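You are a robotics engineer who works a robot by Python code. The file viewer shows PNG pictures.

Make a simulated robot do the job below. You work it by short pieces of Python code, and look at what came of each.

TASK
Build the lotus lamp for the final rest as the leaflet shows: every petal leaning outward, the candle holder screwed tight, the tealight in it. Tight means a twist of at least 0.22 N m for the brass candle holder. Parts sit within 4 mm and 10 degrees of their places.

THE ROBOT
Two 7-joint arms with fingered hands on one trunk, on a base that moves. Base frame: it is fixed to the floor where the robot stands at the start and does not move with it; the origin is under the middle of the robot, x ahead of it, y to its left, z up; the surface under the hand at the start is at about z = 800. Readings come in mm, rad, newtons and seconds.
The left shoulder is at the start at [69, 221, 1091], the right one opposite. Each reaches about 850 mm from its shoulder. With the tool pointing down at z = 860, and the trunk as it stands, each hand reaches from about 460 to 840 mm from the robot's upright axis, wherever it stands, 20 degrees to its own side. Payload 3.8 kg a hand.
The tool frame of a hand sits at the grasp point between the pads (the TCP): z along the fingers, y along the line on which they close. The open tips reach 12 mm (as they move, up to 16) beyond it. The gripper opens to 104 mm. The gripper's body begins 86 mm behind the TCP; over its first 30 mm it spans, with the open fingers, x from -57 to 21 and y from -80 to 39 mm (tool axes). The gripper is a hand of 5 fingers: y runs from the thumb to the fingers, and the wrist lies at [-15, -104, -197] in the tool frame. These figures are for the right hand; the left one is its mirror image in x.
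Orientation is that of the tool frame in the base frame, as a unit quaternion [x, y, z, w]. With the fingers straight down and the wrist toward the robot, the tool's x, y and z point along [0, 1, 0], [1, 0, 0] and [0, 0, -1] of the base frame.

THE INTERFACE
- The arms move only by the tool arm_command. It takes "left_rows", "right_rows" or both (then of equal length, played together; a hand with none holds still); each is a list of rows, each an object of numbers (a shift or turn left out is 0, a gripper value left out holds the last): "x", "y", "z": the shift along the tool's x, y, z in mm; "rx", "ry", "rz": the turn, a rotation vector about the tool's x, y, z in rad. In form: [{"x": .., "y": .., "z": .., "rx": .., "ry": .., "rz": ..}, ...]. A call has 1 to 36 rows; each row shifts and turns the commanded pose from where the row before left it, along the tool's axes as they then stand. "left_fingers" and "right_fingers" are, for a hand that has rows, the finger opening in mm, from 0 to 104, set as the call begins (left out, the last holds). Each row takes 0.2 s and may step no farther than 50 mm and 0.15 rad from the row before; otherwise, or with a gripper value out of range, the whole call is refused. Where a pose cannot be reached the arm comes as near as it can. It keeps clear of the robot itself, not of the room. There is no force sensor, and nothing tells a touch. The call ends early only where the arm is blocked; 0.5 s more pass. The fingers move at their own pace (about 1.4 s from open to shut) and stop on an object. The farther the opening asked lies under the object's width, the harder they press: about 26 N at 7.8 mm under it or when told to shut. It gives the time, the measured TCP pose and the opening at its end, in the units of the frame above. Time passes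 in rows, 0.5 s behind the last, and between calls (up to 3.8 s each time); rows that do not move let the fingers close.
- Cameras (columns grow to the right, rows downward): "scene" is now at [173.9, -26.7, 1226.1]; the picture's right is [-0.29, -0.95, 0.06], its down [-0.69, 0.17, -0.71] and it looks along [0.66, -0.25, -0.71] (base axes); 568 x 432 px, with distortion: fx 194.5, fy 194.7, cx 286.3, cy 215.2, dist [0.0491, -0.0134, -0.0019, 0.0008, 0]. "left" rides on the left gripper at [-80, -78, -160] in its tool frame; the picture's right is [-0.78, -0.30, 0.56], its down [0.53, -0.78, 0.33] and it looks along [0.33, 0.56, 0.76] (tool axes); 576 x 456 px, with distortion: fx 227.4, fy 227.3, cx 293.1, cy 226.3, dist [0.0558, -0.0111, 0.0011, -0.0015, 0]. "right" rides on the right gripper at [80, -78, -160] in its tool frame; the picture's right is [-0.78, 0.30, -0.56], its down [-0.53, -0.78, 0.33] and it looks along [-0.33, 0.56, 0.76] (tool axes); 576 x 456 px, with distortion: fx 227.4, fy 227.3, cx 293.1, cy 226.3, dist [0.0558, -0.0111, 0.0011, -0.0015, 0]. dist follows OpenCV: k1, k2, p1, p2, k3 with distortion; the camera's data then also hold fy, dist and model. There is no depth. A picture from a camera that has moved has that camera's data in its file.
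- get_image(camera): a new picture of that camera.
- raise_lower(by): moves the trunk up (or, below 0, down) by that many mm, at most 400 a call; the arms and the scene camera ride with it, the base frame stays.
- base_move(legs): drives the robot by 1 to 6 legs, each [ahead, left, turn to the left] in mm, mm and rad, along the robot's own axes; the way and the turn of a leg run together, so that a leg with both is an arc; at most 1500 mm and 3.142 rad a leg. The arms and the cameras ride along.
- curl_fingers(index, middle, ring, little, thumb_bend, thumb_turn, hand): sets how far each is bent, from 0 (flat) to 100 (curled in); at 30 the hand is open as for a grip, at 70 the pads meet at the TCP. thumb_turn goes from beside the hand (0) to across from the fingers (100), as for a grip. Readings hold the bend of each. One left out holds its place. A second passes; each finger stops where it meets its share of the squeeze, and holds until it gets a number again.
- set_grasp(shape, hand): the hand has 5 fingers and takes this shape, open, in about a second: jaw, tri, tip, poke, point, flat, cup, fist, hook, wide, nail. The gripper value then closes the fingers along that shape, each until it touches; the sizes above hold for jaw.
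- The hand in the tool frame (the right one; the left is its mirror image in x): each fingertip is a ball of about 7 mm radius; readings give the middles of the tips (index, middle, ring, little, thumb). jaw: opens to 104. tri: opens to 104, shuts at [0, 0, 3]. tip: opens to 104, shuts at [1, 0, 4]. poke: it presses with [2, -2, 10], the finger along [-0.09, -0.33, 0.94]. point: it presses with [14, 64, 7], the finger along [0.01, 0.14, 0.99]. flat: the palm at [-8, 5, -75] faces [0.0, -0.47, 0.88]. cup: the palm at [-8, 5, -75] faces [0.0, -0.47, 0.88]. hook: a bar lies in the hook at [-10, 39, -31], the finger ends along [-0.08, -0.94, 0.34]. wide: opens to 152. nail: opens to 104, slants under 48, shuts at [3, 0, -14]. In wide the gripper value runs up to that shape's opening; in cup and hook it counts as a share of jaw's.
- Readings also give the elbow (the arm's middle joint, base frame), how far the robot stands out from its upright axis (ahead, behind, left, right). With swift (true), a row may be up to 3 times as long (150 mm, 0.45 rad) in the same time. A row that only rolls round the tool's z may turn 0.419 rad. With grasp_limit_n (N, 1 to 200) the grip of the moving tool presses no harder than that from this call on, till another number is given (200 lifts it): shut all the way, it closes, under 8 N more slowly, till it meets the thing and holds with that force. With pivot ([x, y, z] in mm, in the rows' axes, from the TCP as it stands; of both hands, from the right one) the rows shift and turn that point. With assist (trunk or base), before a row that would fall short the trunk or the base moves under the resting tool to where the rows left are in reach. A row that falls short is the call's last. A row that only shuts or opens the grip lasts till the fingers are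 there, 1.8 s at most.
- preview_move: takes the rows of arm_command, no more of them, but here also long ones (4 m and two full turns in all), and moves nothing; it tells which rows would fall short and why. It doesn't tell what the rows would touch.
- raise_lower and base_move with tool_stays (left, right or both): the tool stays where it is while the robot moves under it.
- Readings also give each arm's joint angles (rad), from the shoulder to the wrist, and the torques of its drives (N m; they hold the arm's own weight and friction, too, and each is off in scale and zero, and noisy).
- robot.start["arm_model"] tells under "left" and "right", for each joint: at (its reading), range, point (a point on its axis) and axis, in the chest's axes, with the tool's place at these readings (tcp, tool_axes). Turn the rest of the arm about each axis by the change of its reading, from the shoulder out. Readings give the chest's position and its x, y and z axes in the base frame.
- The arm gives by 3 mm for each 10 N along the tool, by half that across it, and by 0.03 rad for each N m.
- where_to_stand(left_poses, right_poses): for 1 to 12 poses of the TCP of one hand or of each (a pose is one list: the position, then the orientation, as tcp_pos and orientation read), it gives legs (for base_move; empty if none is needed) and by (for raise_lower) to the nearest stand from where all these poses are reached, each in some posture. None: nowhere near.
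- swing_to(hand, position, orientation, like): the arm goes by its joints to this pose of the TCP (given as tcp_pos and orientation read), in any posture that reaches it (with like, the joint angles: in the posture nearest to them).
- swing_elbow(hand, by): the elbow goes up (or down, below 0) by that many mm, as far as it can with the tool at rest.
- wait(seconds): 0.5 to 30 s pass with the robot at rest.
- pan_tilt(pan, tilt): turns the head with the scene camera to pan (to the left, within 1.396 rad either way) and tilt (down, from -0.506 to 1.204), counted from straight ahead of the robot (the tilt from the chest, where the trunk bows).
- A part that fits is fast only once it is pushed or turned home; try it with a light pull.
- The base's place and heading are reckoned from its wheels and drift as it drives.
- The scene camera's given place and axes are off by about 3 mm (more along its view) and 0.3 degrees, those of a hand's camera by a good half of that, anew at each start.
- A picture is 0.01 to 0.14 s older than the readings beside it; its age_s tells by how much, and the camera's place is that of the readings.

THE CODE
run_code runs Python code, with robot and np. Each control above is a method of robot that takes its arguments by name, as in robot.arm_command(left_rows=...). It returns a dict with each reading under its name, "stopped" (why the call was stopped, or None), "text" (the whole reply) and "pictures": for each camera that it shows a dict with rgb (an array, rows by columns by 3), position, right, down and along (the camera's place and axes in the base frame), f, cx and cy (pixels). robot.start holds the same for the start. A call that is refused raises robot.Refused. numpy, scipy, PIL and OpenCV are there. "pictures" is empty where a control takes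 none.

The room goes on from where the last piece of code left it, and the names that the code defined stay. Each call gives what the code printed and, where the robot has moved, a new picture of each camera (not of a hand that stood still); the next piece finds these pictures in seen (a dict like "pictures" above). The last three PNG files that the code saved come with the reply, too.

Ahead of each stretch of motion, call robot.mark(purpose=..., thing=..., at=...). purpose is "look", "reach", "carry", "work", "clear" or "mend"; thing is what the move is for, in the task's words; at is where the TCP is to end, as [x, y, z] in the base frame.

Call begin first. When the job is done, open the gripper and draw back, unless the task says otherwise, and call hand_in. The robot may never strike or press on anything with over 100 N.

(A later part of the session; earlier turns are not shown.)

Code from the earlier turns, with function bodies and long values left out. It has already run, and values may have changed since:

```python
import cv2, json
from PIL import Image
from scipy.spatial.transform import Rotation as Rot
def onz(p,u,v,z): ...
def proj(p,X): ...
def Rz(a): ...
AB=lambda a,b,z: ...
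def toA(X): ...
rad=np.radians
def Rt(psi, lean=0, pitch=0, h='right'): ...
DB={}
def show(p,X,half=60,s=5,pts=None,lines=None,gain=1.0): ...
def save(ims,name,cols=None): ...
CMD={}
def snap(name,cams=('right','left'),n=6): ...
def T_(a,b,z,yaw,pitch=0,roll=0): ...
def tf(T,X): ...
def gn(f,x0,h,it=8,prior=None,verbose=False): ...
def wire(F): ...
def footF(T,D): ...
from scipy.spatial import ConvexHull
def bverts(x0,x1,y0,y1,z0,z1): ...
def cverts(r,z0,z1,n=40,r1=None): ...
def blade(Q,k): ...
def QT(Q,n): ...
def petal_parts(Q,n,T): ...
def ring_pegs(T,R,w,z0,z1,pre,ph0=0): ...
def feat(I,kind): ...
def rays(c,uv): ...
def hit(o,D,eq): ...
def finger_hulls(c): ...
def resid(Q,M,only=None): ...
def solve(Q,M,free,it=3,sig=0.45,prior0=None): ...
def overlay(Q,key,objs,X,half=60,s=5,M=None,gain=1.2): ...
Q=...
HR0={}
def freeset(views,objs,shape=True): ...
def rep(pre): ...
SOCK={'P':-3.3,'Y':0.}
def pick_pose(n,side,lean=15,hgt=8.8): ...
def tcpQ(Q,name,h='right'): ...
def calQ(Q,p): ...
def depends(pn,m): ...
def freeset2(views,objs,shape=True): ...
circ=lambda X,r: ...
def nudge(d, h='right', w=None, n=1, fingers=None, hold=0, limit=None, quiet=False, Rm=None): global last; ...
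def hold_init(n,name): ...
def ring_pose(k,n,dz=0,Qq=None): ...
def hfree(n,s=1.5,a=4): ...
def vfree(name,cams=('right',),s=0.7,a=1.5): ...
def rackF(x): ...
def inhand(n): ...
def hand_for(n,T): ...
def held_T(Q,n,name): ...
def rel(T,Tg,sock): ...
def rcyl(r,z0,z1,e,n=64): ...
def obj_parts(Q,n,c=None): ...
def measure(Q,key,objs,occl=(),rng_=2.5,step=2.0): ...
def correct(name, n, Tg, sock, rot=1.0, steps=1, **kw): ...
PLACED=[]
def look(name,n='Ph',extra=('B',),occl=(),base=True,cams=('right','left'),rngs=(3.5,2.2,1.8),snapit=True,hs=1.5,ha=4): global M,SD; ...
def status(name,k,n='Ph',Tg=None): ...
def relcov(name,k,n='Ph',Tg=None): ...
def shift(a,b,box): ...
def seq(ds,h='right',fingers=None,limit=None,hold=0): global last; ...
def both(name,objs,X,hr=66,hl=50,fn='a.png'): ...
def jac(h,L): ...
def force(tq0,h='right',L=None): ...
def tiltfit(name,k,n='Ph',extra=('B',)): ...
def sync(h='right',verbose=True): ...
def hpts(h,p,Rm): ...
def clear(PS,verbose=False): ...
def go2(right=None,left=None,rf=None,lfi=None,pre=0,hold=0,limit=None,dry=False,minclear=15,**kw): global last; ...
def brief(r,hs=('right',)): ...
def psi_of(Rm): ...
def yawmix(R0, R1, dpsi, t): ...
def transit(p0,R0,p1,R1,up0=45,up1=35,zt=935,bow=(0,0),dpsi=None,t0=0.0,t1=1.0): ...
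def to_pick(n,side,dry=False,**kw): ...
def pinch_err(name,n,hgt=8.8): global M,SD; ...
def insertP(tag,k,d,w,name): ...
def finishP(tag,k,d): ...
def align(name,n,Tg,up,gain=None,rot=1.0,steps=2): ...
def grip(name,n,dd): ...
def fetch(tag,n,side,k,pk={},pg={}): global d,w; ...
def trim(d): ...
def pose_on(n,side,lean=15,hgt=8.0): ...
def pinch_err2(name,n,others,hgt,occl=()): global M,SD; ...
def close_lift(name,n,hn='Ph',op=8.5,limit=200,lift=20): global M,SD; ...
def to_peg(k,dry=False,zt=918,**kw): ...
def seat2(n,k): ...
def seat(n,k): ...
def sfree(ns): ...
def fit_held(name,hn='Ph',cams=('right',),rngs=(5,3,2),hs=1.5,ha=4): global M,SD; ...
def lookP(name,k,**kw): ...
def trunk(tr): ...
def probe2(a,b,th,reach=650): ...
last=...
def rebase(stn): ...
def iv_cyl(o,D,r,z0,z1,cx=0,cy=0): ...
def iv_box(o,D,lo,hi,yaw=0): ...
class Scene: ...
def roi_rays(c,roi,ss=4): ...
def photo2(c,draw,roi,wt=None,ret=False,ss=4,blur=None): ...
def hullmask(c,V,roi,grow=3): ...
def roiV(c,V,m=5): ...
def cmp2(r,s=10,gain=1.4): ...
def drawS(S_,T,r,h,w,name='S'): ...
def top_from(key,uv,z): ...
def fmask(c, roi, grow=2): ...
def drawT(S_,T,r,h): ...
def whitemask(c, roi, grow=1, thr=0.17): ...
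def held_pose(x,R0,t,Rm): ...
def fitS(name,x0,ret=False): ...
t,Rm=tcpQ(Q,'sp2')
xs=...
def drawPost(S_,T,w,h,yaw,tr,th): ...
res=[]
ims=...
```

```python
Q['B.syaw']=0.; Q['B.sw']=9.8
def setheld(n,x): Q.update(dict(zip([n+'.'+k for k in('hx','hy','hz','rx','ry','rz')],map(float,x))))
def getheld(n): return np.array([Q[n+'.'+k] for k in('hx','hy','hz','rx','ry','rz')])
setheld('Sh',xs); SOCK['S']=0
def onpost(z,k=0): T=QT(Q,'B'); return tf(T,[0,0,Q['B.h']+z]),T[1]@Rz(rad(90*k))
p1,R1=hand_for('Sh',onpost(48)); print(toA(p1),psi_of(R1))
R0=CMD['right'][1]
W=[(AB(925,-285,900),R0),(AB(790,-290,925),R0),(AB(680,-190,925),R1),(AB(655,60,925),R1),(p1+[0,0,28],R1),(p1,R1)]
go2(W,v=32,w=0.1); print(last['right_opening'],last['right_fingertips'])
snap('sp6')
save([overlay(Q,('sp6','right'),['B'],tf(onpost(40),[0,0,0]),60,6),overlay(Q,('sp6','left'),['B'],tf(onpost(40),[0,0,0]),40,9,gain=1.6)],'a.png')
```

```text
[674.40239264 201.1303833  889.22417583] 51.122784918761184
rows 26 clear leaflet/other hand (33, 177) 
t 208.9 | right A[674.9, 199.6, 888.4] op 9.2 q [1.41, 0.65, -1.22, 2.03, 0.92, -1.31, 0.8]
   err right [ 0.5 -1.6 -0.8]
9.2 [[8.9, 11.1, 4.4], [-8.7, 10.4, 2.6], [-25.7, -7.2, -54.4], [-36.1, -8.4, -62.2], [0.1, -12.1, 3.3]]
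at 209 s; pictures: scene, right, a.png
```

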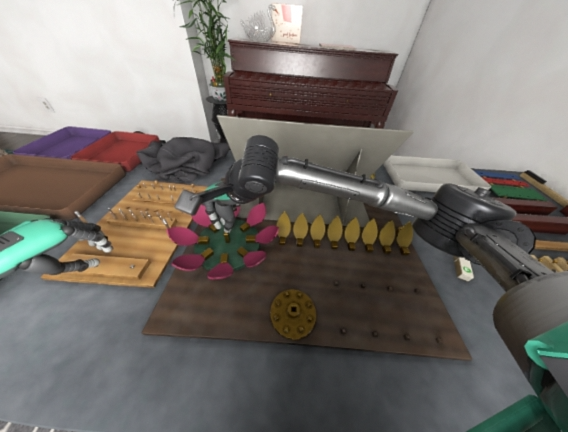

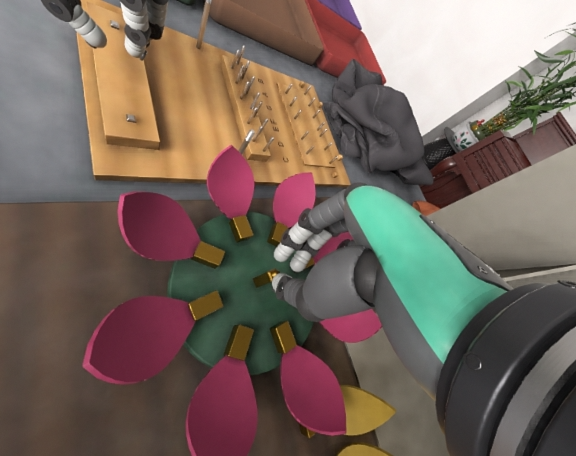

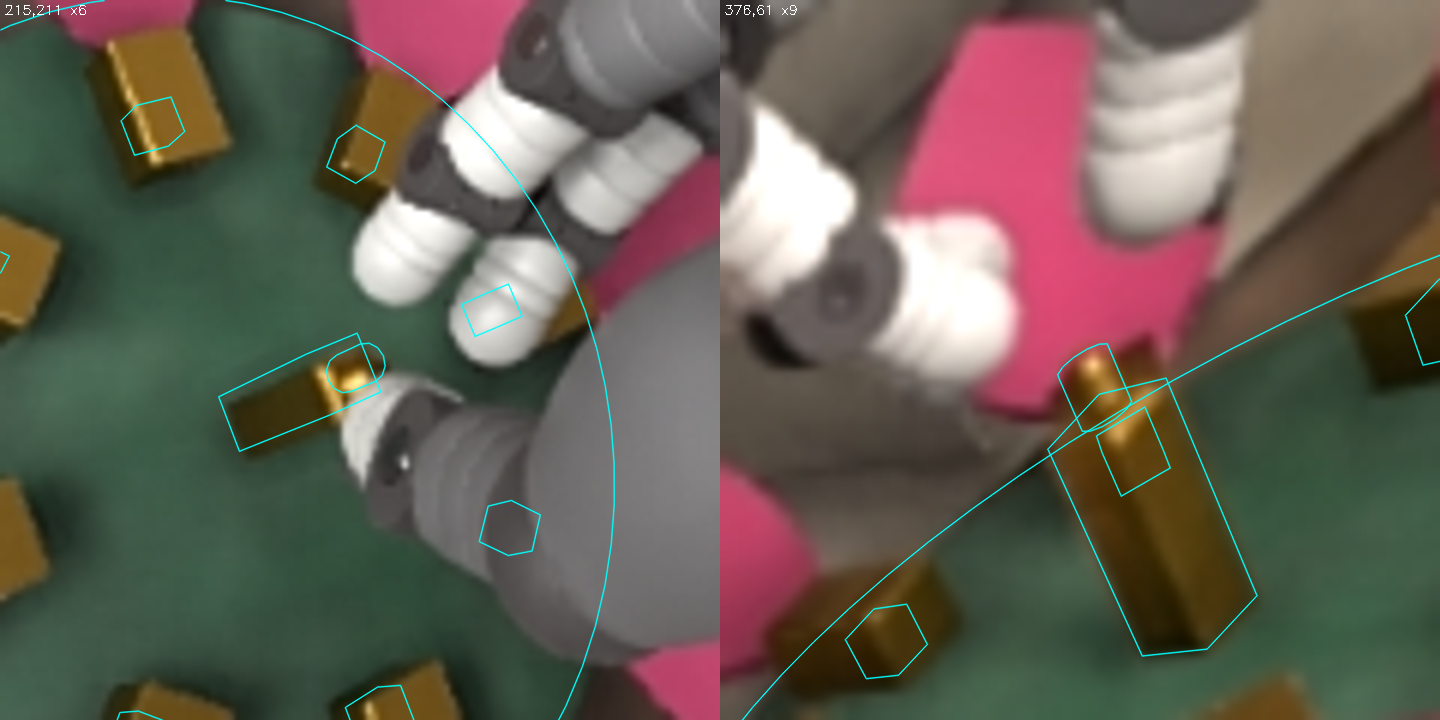

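```python
snap('sp6',('scene',),n=10)
a=DB['sp6','scene']['avg']; b=DB['sp0','scene']['avg']
Image.fromarray(np.clip(a[150:380,130:520]*1.4,0,255).astype(np.uint8)).resize((1560,920),Image.BICUBIC).save('a.png')
Image.fromarray(np.clip(np.abs(a-b)*3,0,255).astype(np.uint8)).resize((1136,864),Image.BICUBIC).save('b.png')
Image.fromarray(np.clip(DB['sp6','left']['avg']*1.3,0,255).astype(np.uint8)).resize((1152,912),Image.BICUBIC).save('c.png')
```

```text
at 209 s; pictures: a.png, b.png, c.png
```

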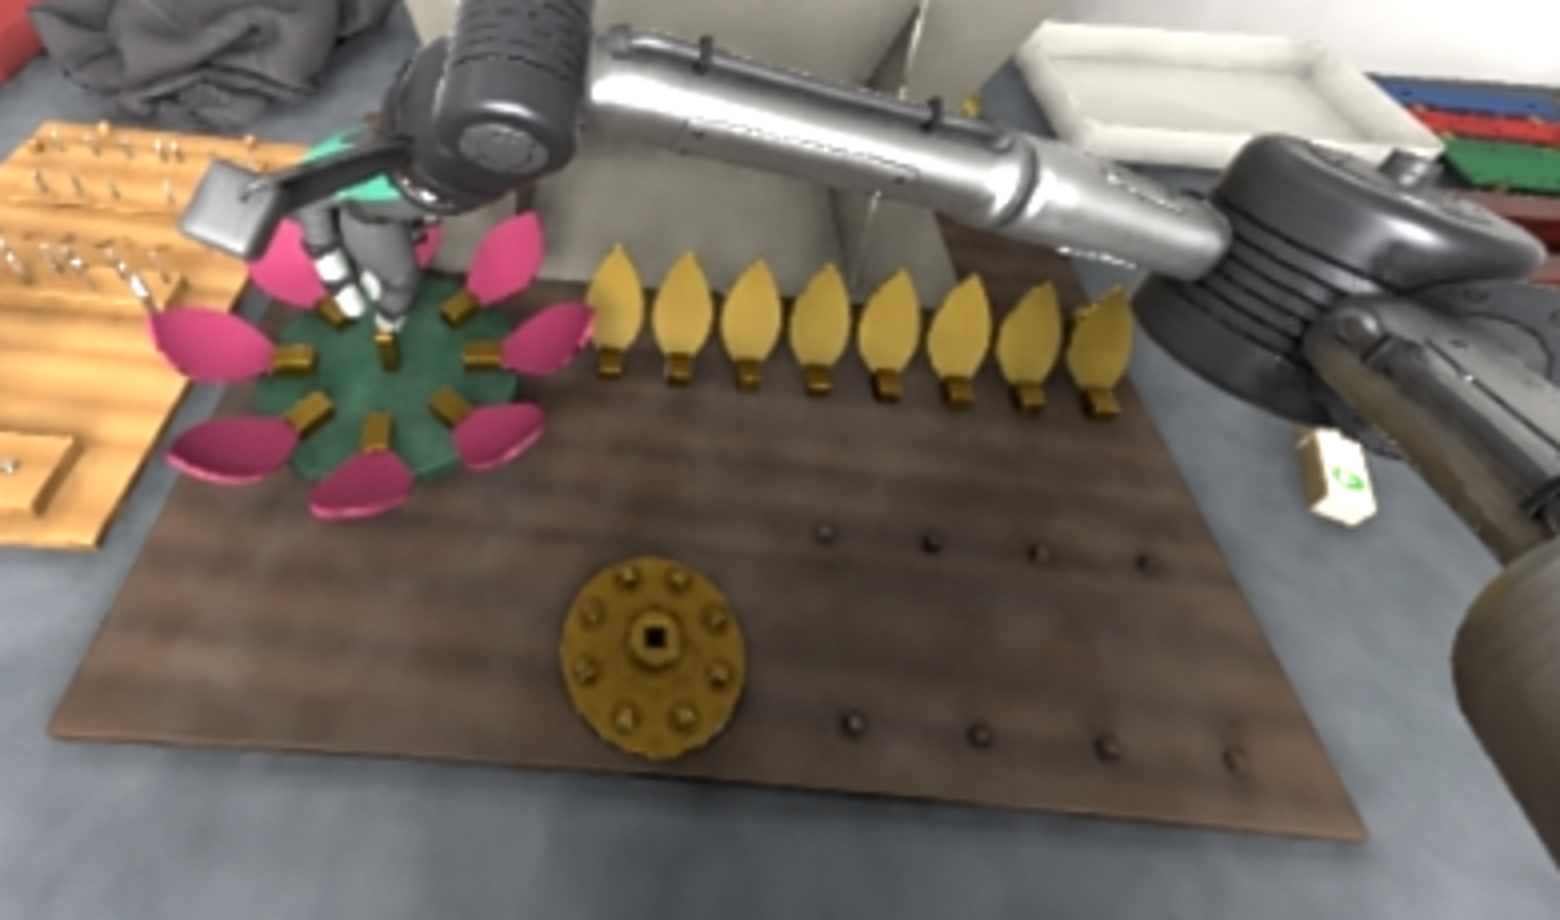

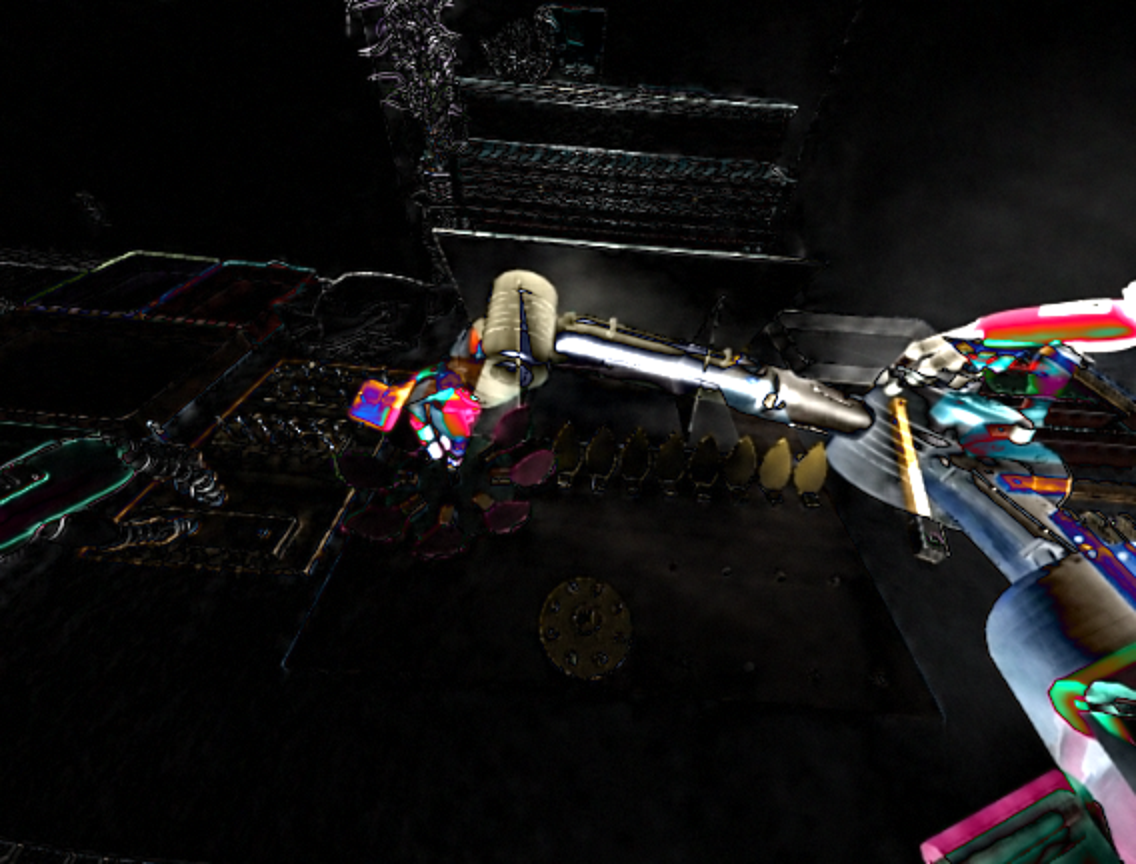

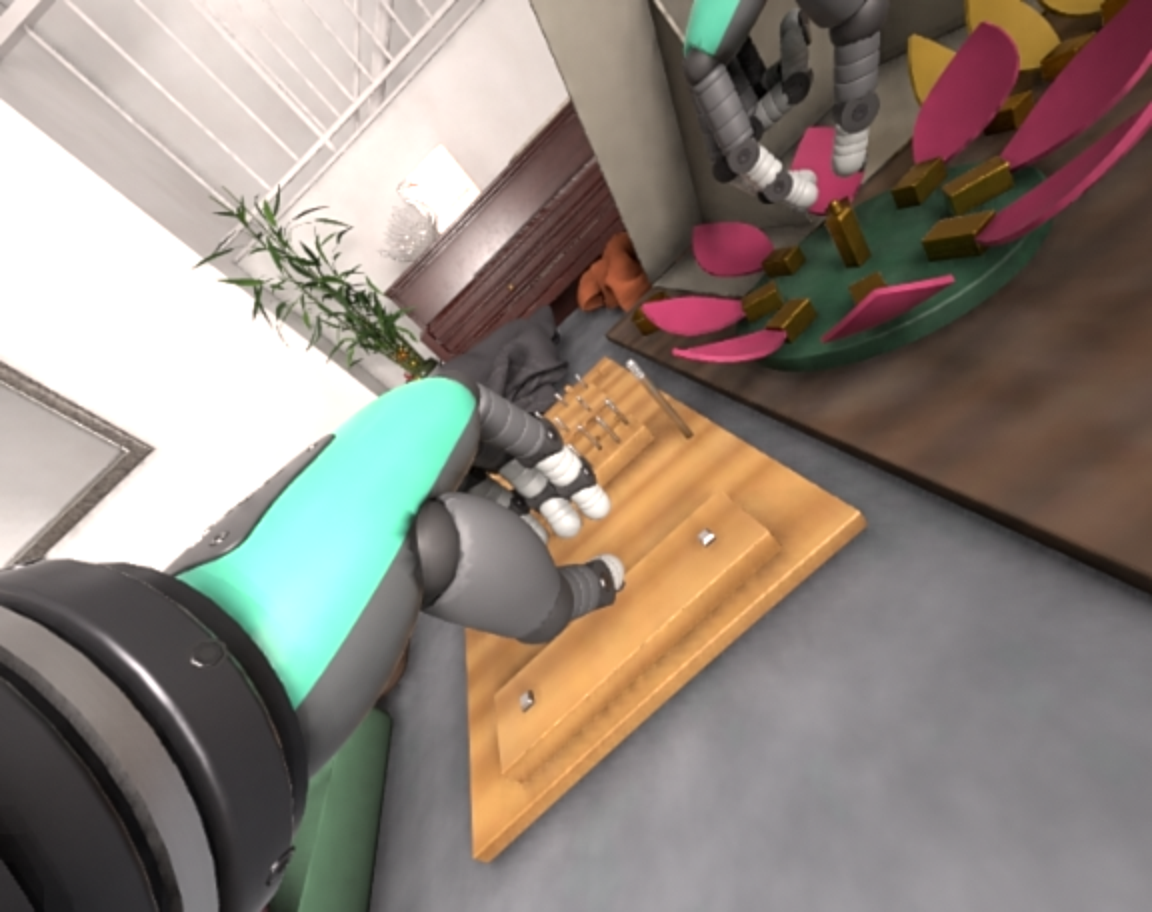

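```python
save([show(DB[k,'scene'],(400,228),28,12,gain=1.6) for k in('sp0','sp6')],'a.png')
c=calQ(Q,DB['sp6','scene']); print(toA(onz(c,130+1082/4-.5,150+312/4-.5,827)))
```

```text
[ 783.52229437 -269.81730757  827.        ]
at 209 s; pictures: a.png
```

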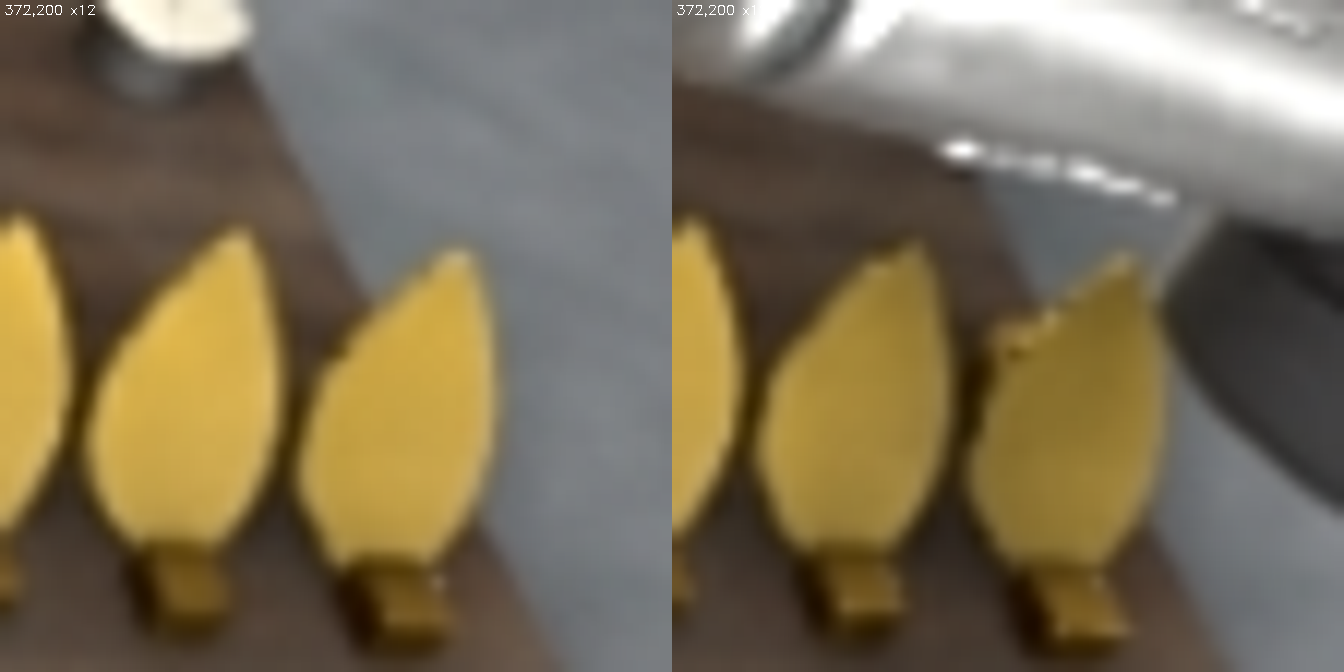

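```python
robot.mark(purpose="mend",thing="brass spacer",at=AB(780,-272,826).tolist())
R0=CMD['right'][1]; R1=Rt(60)
W=[(CMD['right'][0]+[0,0,35],R0),(AB(660,60,930),R0),(AB(685,-200,930),R1),(AB(765,-285,925),R1),(AB(788,-282,905),R1)]
go2(W,rf=42)
snap('sq1',('right',))
save([overlay(Q,('sq1','right'),['T','Y7','Y6'],AB(760,-265,830),90,6)],'a.png')
```

```text
rows 16 clear leaflet/other hand (61, 183) 
t 212.6 | right A[788.4, -283.6, 904.7] op 42.1 q [1.36, 1.79, -1.21, 1.7, 2.14, -1.08, -0.91]
   err right [ 0.4 -1.6 -0.3]
at 213 s; pictures: scene, right, a.png
```

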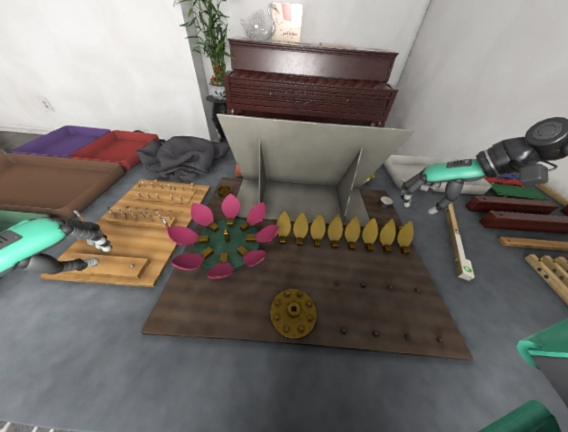

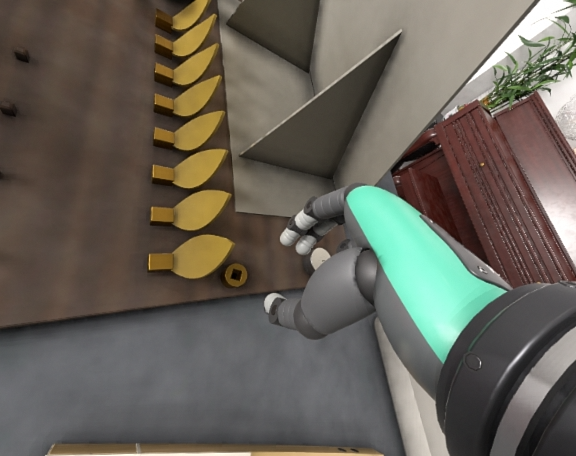

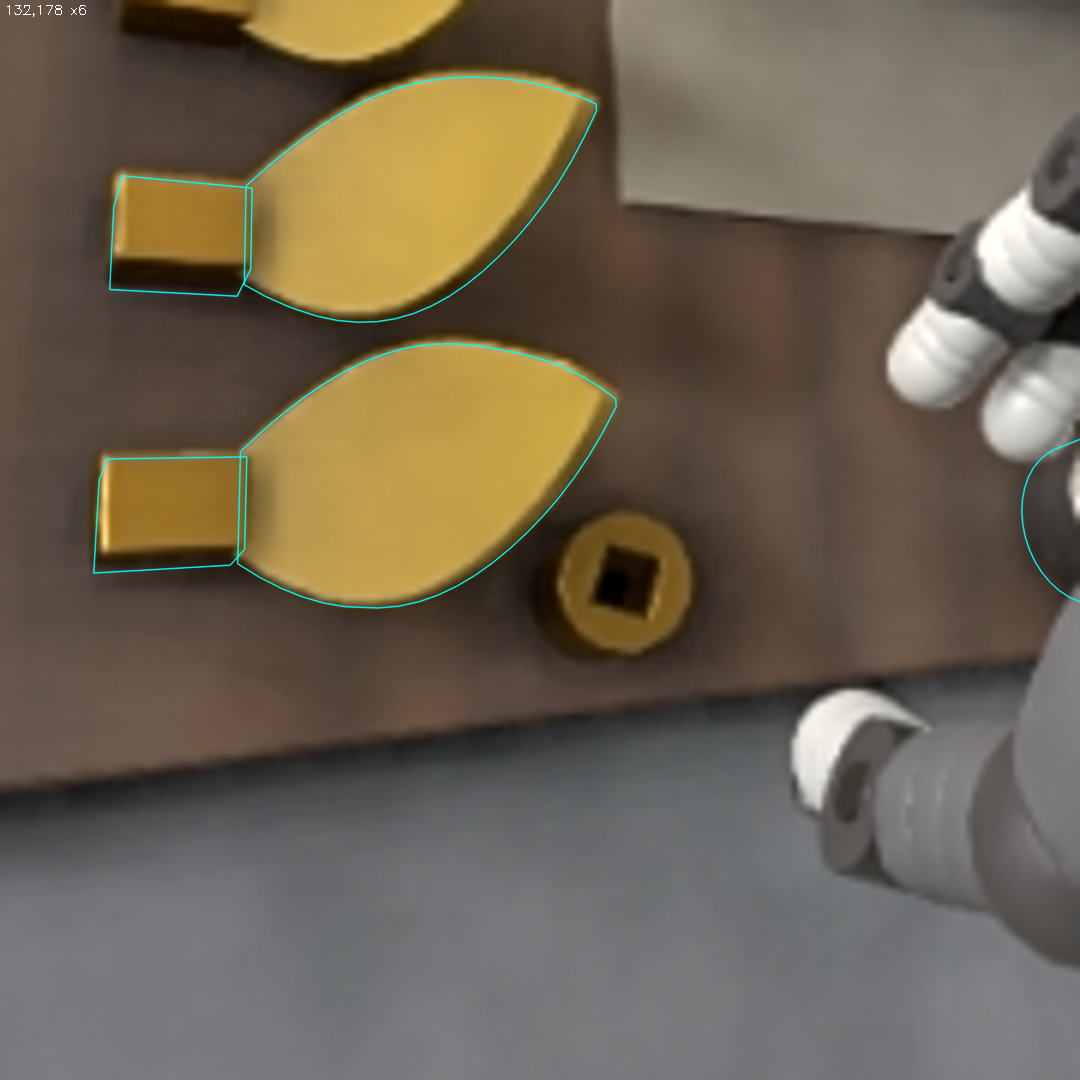

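```python
key=('sq1','right'); F=vfree('sq1',('right',),1.5,3.0)
for rg in (3,2):
    M=measure(Q,key,['Y7','Y6','Y5','Y4','Y3','Y2'],rng_=rg,step=2.5); e,SD=solve(Q,M,F)
c=calQ(Q,DB[key]); p=toA(onz(c,132+625/6-.5,178+582/6-.5,827)); print(e,p,toA(tcpQ(Q,'sq1')[0]))
V=tf(T_(p[0],p[1],813,0),cverts(13,0,16)); roi=roiV(c,V); wt=hullmask(c,V,roi,1)
f=lambda x,ret=False:photo2(c,lambda S_:drawS(S_,T_(x[0],x[1],813,x[2]),12.37,14.0,10.2),roi,wt,ret)
x,e=min([gn(f,[p[0],p[1],yw],[.3,.3,2],it=14) for yw in(-20,10,40)],key=lambda t:t[1]); print(x.round(2),e); ims=cmp2(f(x,True))
Q.update({'S.a':x[0],'S.b':x[1],'S.yaw':x[2]})
print('Y7 tip',toA(obj_parts(Q,'Y7')['Y7b'][0][20]))
save(ims,'a.png')
# hand outline seen from the left camera, with a grid in the tool's y-z plane
cl=calQ(Q,DB['sp6','left']); t,Rm=tcpQ(Q,'sp6')
def plane_view(c,t,Rm,x0,yr,zr,s=6,gain=1.5):
    Y,Z=np.meshgrid(np.arange(yr[1],yr[0],-1/s),np.arange(zr[0],zr[1],1/s)); P=np.stack([np.full_like(Y,x0),Y,Z],-1)@Rm.T+t
    uv=proj(c,P).astype(np.float32); im=np.clip(cv2.remap(c['avg'],uv[...,0],uv[...,1],cv2.INTER_CUBIC)*gain,0,255).astype(np.uint8)
    for y in range(yr[0],yr[1]+1,10): cv2.line(im,(int((yr[1]-y)*s),0),(int((yr[1]-y)*s),im.shape[0]),(0,255,255) if y==0 else (90,140,140),1); cv2.putText(im,str(y),(int((yr[1]-y)*s)+2,12),0,.4,(255,255,0),1)
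    for z in range(zr[0],zr[1]+1,10): cv2.line(im,(0,int((z-zr[0])*s)),(im.shape[1],int((z-zr[0])*s)),(0,255,255) if z==0 else (90,140,140),1); cv2.putText(im,str(z),(2,int((z-zr[0])*s)-2),0,.4,(255,255,0),1)
    return im
print('left cam in tool',(Rm.T@(cl['position']-t)).round(0))
save([plane_view(cl,t,Rm,8,(-70,70),(-110,20)),plane_view(calQ(Q,DB['sp6','right']),t,Rm,8,(-70,70),(-110,20),gain=1.0)],'b.png')
```

```text
0.2911989129329596 [ 775.699263   -273.08108948  827.        ] [ 789.35851574 -282.33497701  904.90549165]
[ 776.09 -272.88  -18.97] 3.7918420815289196
Y7 tip [ 752.41045589 -255.44407802  885.64203397]
left cam in tool [313. -17. -91.]
at 213 s; pictures: a.png, b.png
```

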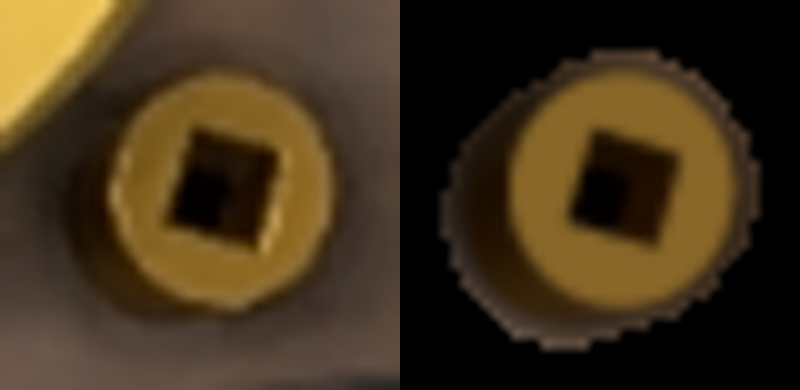

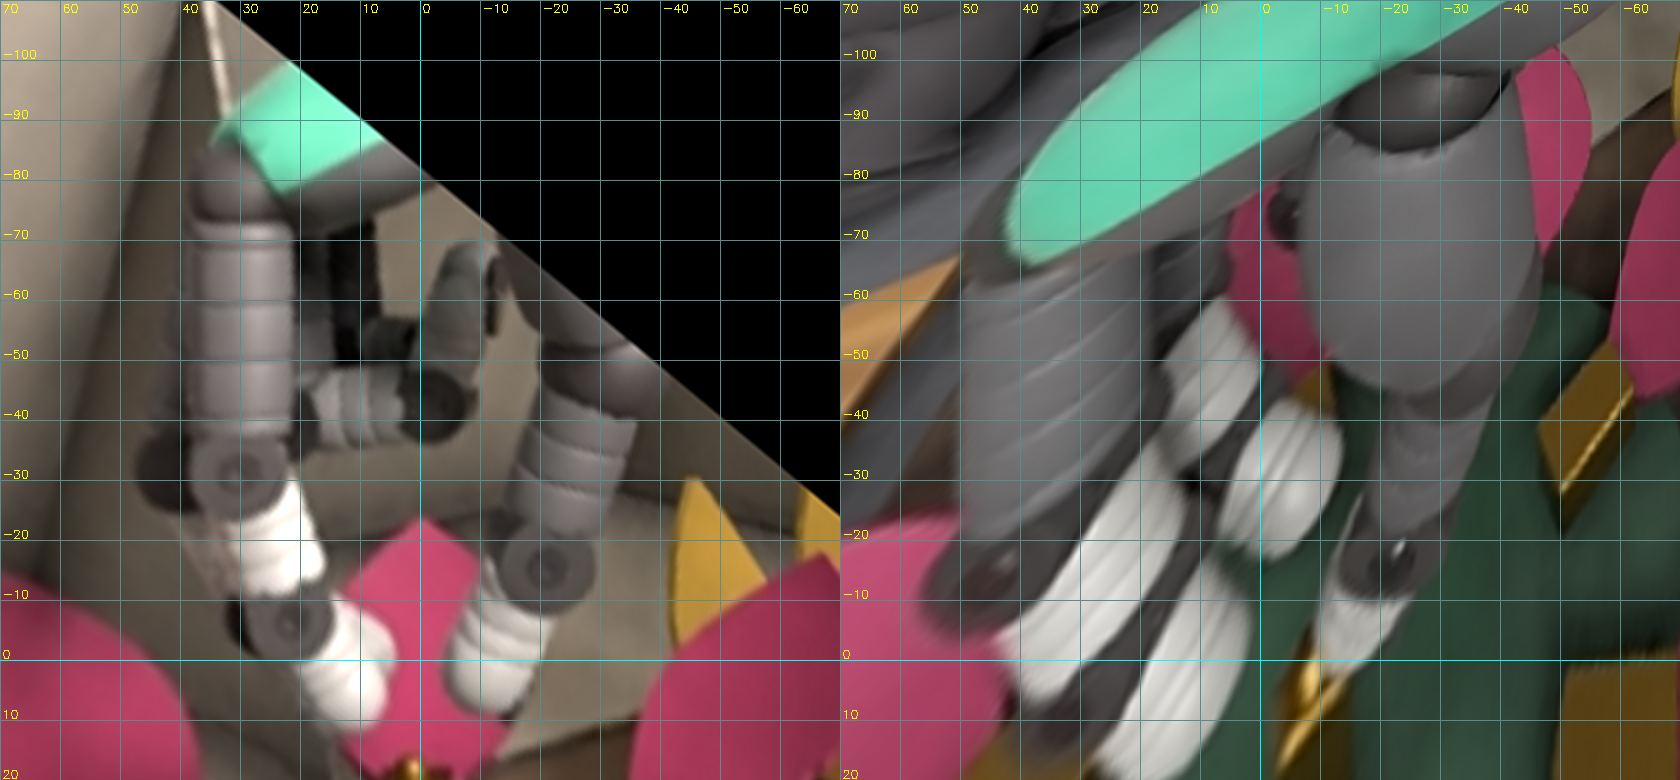

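```python
def poseS_free(name,occ=('Y7',)):
    c=calQ(Q,DB[name,'right']); V=tf(QT(Q,'S'),cverts(13,0,16)); roi=roiV(c,V); wt=hullmask(c,V,roi,1)*fmask(c,roi,1)
    for n in occ:
        for pn,(Vv,k) in obj_parts(Q,n,c).items(): wt=wt*(1-hullmask(c,Vv,roi,2))
    f=lambda x,ret=False:photo2(c,lambda S_:drawS(S_,T_(x[0],x[1],813,x[2]),12.37,14.0,10.2),roi,wt,ret)
    x,e=gn(f,[Q['S.a'],Q['S.b'],Q['S.yaw']],[.3,.3,2],it=14); return x,cmp2(f(x,True))
def locate(name,objs,cams=('right',),rngs=(4,2.5,2),occl=(),s=1.5,a=3.0):
    global M,SD
    F=vfree(name,cams,s,a)
    for rg in rngs:
        M=sum([measure(Q,(name,c),objs,occl,rng_=rg,step=2.5) for c in cams],[]); e,SD=solve(Q,M,F)
    return e
t,Rm=tcpQ(Q,'sq1'); tgt=AB(Q['S.a'],Q['S.b'],813+8.8)-Rm@[0,0.7,4.0]; d=tgt-t; print(toA(d)); p0,R0=CMD['right']
go2([(p0+d*[.7,.7,.4],R0),(p0+d*[.93,.93,.7],R0),(p0+d*[.93,.93,1]+[0,0,0.7],R0)],v=22)
snap('sq2',('right',)); print(locate('sq2',['Y7','Y6','Y5','Y4','Y3']))
x,ims=poseS_free('sq2'); t,Rm=tcpQ(Q,'sq2'); print(x.round(2),'tcp',toA(t),'spacer bottom in tool',(Rm.T@(AB(x[0],x[1],813)-t)).round(2))
save(ims+[overlay(Q,('sq2','right'),['S','Y7'],AB(765,-270,830),80,4)],'a.png')
```

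```text
[-13.61414029   8.86736893 -79.1025999 ]
rows 5 clear leaflet/other hand (63, 654) 
t 214.0 | right A[775.4, -274.6, 826.2] op 42.1 q [1.28, 1.8, -1.36, 1.75, 2.19, -0.85, -1.01]
   err right [ 0.1 -0.8 -0.4]
0.2880902280398397
[ 776.62 -272.61  -18.11] tcp [ 774.6675603  -273.45201125  825.70448079] spacer bottom in tool [-1.23  1.73 12.7 ]
at 214 s; pictures: scene, right, a.png
```

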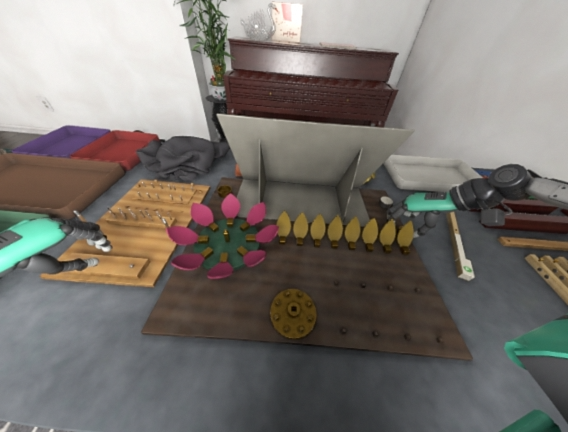

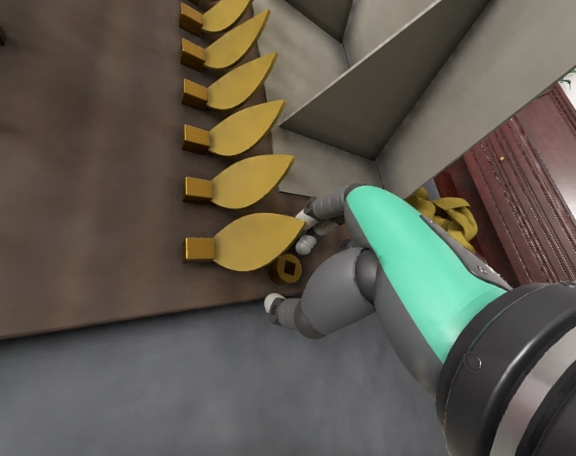

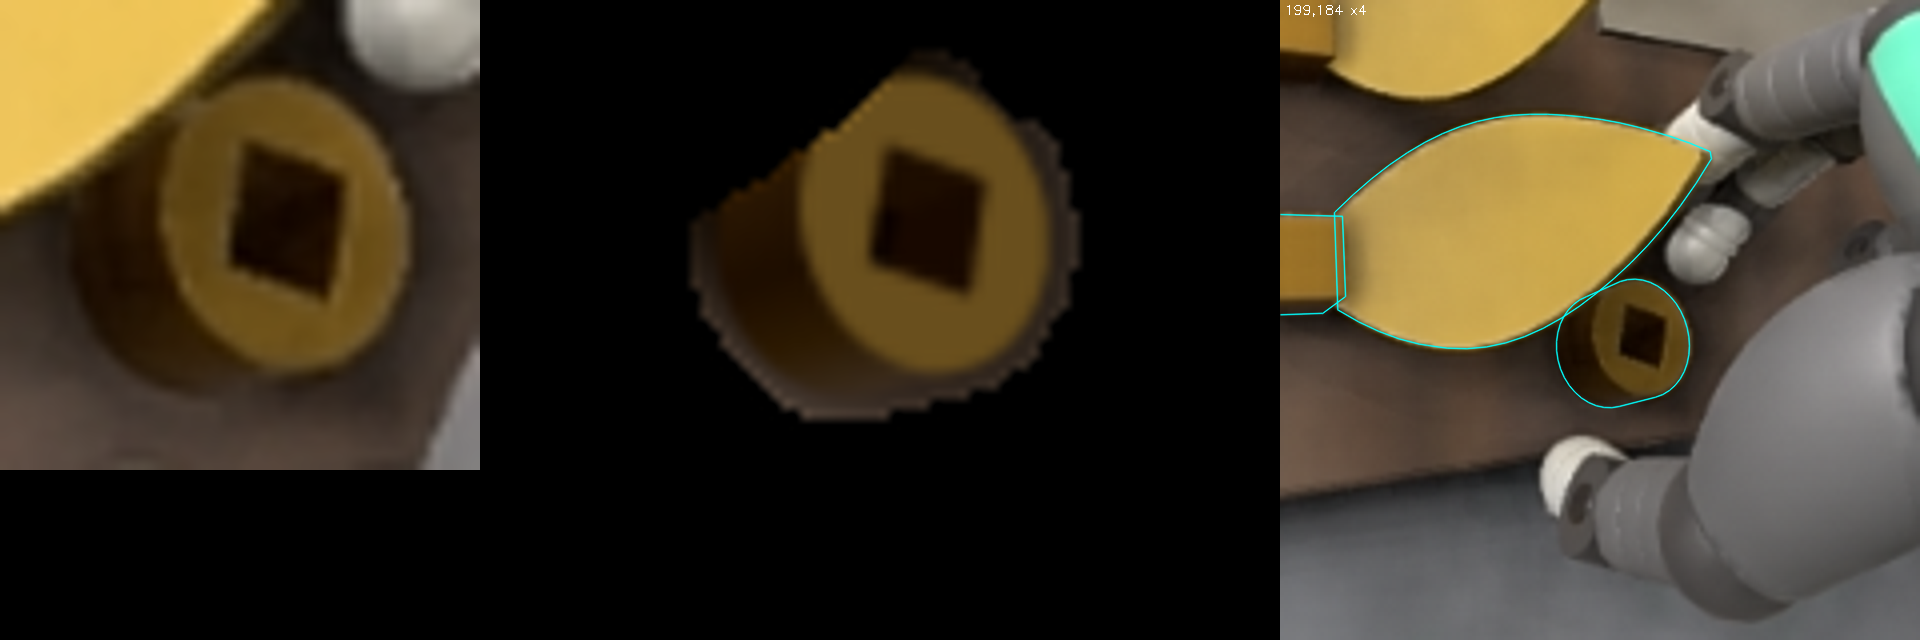

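```python
Q.update({'S.a':x[0],'S.b':x[1],'S.yaw':x[2]}); HR0['Sh']=Rm.T@QT(Q,'S')[1]
nudge([0,0,0],fingers=13.5,limit=200); print(last['right_fingertips'],last['right_bend'])
robot.mark(purpose="carry",thing="brass spacer",at=AB(676.5,201.8,842).tolist())
go2([(CMD['right'][0]+AB(3,-5,45),CMD['right'][1])],v=16); print(last['right_fingertips'],last['right_bend'])
snap('sq3',('right',)); xs,ims=fitS('sq3',np.array([-1,1,12.5,0,0,0.])); setheld('Sh',xs); save(ims,'a.png')
```

```text
t 215.3 | right A[774.9, -274.4, 826.6] op 17.5 q [1.29, 1.8, -1.36, 1.75, 2.19, -0.85, -1.01]
[[9.3, 15.4, 3.6], [-7.8, 15.1, 2.3], [-24.7, -7.0, -59.7], [-34.4, -8.3, -65.8], [-0.1, -15.6, 2.2]] [64.0, 64.0, 98.0, 99.0, 62.0, 100.0]
rows 5 clear leaflet/other hand (73, 655) 
t 216.8 | right A[777.5, -279.4, 873.1] op 18.3 q [1.31, 1.82, -1.27, 1.75, 2.17, -0.97, -0.95]
   err right [-0.9 -0.6  1.5]
[[9.3, 15.4, 3.6], [-9.0, 15.2, 3.5], [-24.9, -4.9, -64.8], [-36.1, -5.7, -69.9], [-0.1, -15.6, 2.2]] [64.0, 64.0, 100.0, 100.0, 63.0, 100.0]
sq3 [ 0.79  0.86 10.98 -1.15  1.97 -0.22] 6.74
at 217 s; pictures: scene, right, a.png
```

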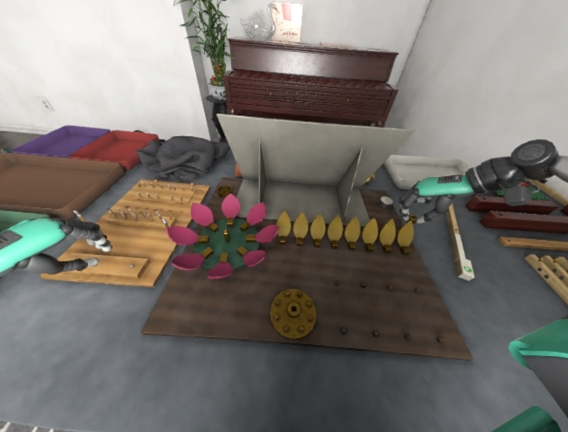

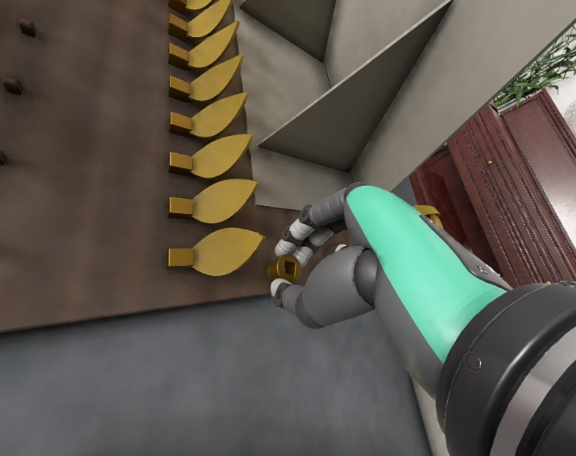

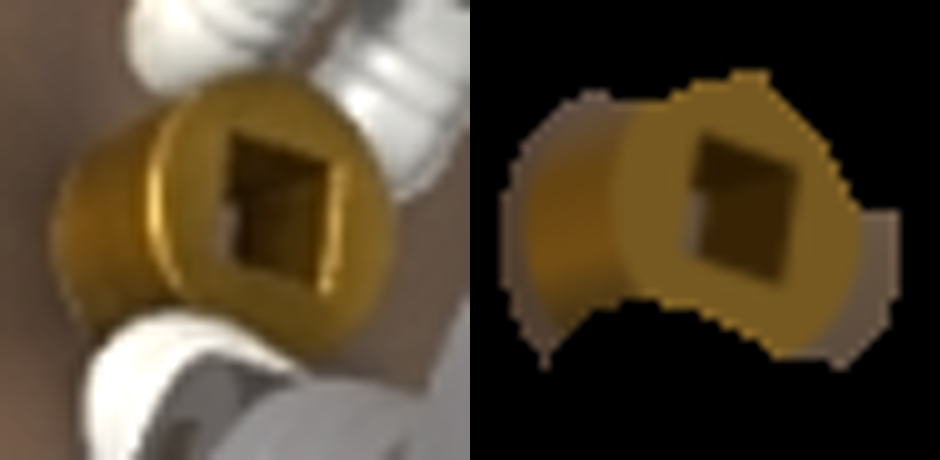

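```python
setheld('Sh',[0.2,1.0,12.0,0,0,0]); p1,R1=hand_for('Sh',onpost(46)); print(toA(p1),psi_of(R1))
R0=CMD['right'][1]; dp=psi_of(R1)-psi_of(R0)
W=[(AB(772,-280,906),R0),(AB(690,-235,909),yawmix(R0,R1,dp,.2)),(AB(655,-20,909),yawmix(R0,R1,dp,.6)),(p1+[0,0,24],R1),(p1,R1)]
go2(W,v=26,w=0.08); print(last['right_opening'],last['right_fingertips'])
snap('sq4')
save([overlay(Q,('sq4','right'),['B'],tf(onpost(40),[0,0,0]),60,6),overlay(Q,('sq4','left'),['B'],tf(onpost(40),[0,0,0]),40,9,gain=1.6)],'a.png')
```

```text
[676.64356553 200.81994683 886.6586798 ] 86.87086787535034
rows 25 clear leaflet/other hand (67, 190) 
t 222.2 | right A[674.7, 200.0, 887.3] op 17.9 q [1.44, 0.66, -1.2, 1.86, 1.37, -1.14, -0.03]
   err right [-1.9 -0.8  0.6]
17.9 [[9.3, 15.4, 3.6], [-9.4, 15.6, 4.1], [-25.2, -4.1, -65.6], [-36.7, -5.8, -71.0], [-0.1, -15.6, 2.2]]
at 222 s; pictures: scene, right, a.png
```

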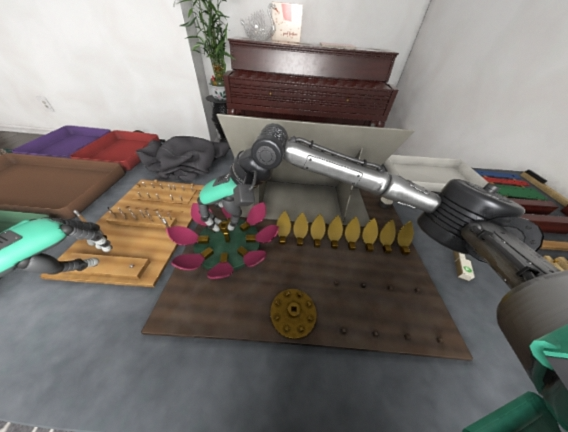

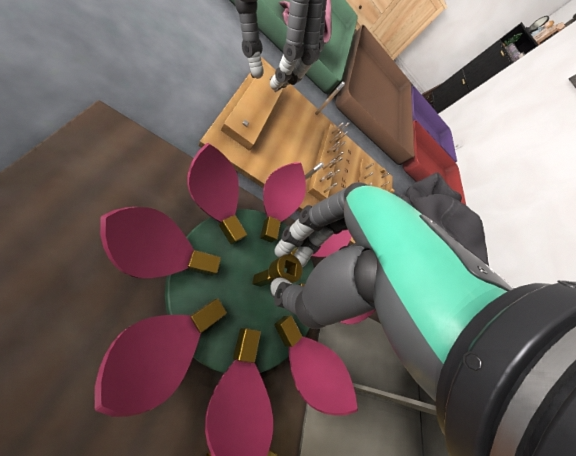

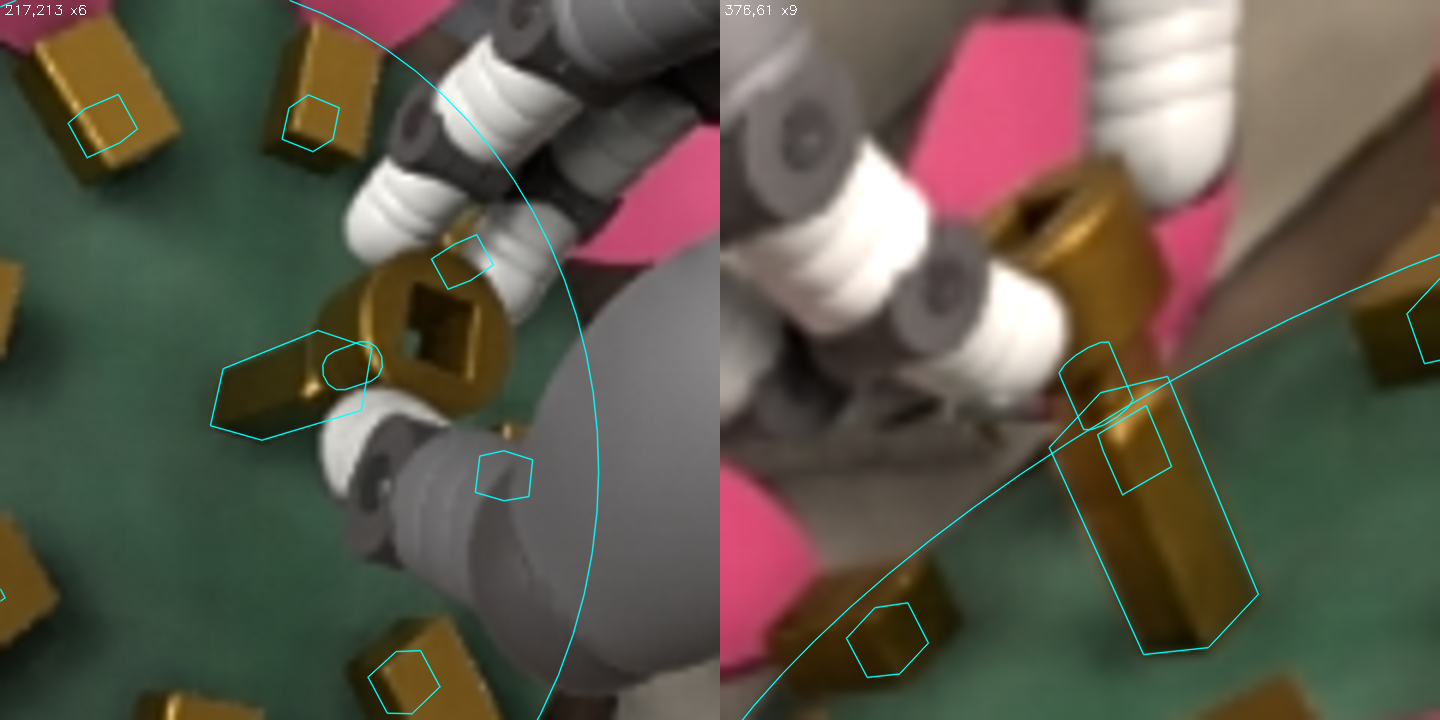

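```python
def convex_parts(objs,c=None,skip=()):
    out=[]
    for n in objs:
        for pn,(V,kind) in obj_parts(Q,n,c).items():
            if pn in skip or (n=='B' and pn.startswith('Bp')): continue
            if len(V)==84:
                for j in range(4):
                    ii=np.arange(5*j,5*j+6); out.append((pn,V[np.r_[ii,41-ii,42+ii,83-ii]],False))
            else: out.append((pn,V,len(V)==8))
    return out
def bg_scene(c,roi,objs,skip=(),ss=4):
    S_=Scene(np.array(c['position']),roi_rays(c,roi,ss)); x0,y0,x1,y1=roi
    for pn,V,faces in convex_parts(objs,c,skip):
        uv=proj(c,V)
        if uv.min()>-2000 and (uv[:,0].max()<x0 or uv[:,0].min()>x1 or uv[:,1].max()<y0 or uv[:,1].min()>y1): continue
        eq=np.unique(ConvexHull(V).equations.round(5),axis=0); t=hit(S_.o0,S_.D0,eq); m=np.isfinite(t); t=np.where(m,t,1e9)
        if faces:
            fc=((S_.o0+S_.D0*t[:,None])@eq[:,:3].T+eq[:,3]).argmax(1)
            for k in np.unique(fc[m]): S_.put(m&(fc==k),t,pn+'_%d'%k)
        else: S_.put(m,t,pn)
    return S_
def with_bg(B_,draw):
    def d(S_): S_.t=B_.t.copy(); S_.lab=B_.lab.copy(); S_.ids=dict(B_.ids); draw(S_)
    return d
def greymask(c,roi,grow=1,thr=0.22,reach=6):
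    x0,y0,x1,y1=roi; I=c['avg'][y0:y1,x0:x1]; mx=I.max(-1); sat=(mx-I.min(-1))/(mx+8); m=((sat<thr)&(fmask(c,roi,reach)==0)).astype(np.uint8)
    return 1.-cv2.dilate(m,cv2.getStructuringElement(cv2.MORPH_ELLIPSE,(2*grow+1,2*grow+1)))
def rel_pose(x,T0): return tf(T0,x[:3]),T0[1]@Rot.from_rotvec(rad(x[3:6])).as_matrix()
def pose_rel(T,T0): return np.r_[T0[1].T@(T[0]-T0[0]),np.degrees(Rot.from_matrix(T0[1].T@T[1]).as_rotvec())]
def fit_on(name,draw,Vloc,T0,x0,cams=('right','left'),bg=None,sd=(2,2,2,3,3,5),wl=0.6,grow=2,s=8,it=10,skip=()):
    # pose of a part relative to frame T0, from pictures whose own poses are already fixed by landmarks
    x0=np.array(x0,float); P=[]; bg=['B']+PLACED if bg is None else bg
    for cm in cams:
        c=calQ(Q,DB[name,cm]); V=tf(rel_pose(x0,T0),Vloc); roi=roiV(c,V); wt=hullmask(c,V,roi,grow)*greymask(c,roi,2 if cm=='left' else 1)*(wl if cm=='left' else 1)
        P.append((c,roi,wt,bg_scene(c,roi,bg,skip)))
    one=lambda x,p,ret=False:photo2(p[0],with_bg(p[3],lambda S_:draw(S_,rel_pose(x,T0))),p[1],p[2],ret)
    f=lambda x:np.concatenate([one(x,p) for p in P]+[25*(x-x0)/np.array(sd)])
    x,e=gn(f,x0,[.25,.25,.3,1.2,1.2,1.5],it=it); ims=sum([cmp2(one(x,p,True),s if p[0]['cam']=='right' else int(s*1.4),1.5) for p in P],[])
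    return x,e,ims
dS=lambda S_,T:drawS(S_,T,12.37,14.0,10.2); VS=cverts(12.6,0,14)
def lookS(name,snapit=True):
    if snapit: snap(name)
    e0=locate(name,['B']+PLACED,('right','left')); T0=onpost(0); x0=pose_rel(held_T(Q,'Sh',name),T0)
    x,e,ims=fit_on(name,dS,VS,T0,x0); x,e,ims=fit_on(name,dS,VS,T0,x)
    t,Rm=tcpQ(Q,name); T=rel_pose(x,T0); setheld('Sh',np.r_[Rm.T@(T[0]-t),np.degrees(Rot.from_matrix(Rm.T@T[1]@HR0['Sh'].T).as_rotvec())])
    print(name,'landmarks %.2f'%e0,'spacer on post frame',x.round(2),'fit %.1f'%e,'in hand',getheld('Sh').round(2)); save(ims,'a.png'); return x
x=lookS('sq4',False)
for cm in('right','left'): print(cm,fit_on('sq4',dS,VS,onpost(0),x,cams=(cm,))[0].round(2))
save([overlay(Q,('sq4','right'),['B']+PLACED,tf(onpost(10),[0,0,0]),80,5),overlay(Q,('sq4','left'),['B']+PLACED,tf(onpost(20),[0,0,0]),50,8,gain=1.6)],'b.png')
```

```text
sq4 landmarks 0.27 spacer on post frame [-0.35  0.41 46.38 -2.57 -2.92 -5.64] fit 5.3 in hand [-1.12  0.76 11.68  2.26 -3.33  5.64]
right [-1.35 -0.36 48.15 -3.23 -2.76 -4.89]
left [-1.05  2.21 46.9  -1.04 -4.79 -6.26]
at 222 s; pictures: a.png, b.png
```

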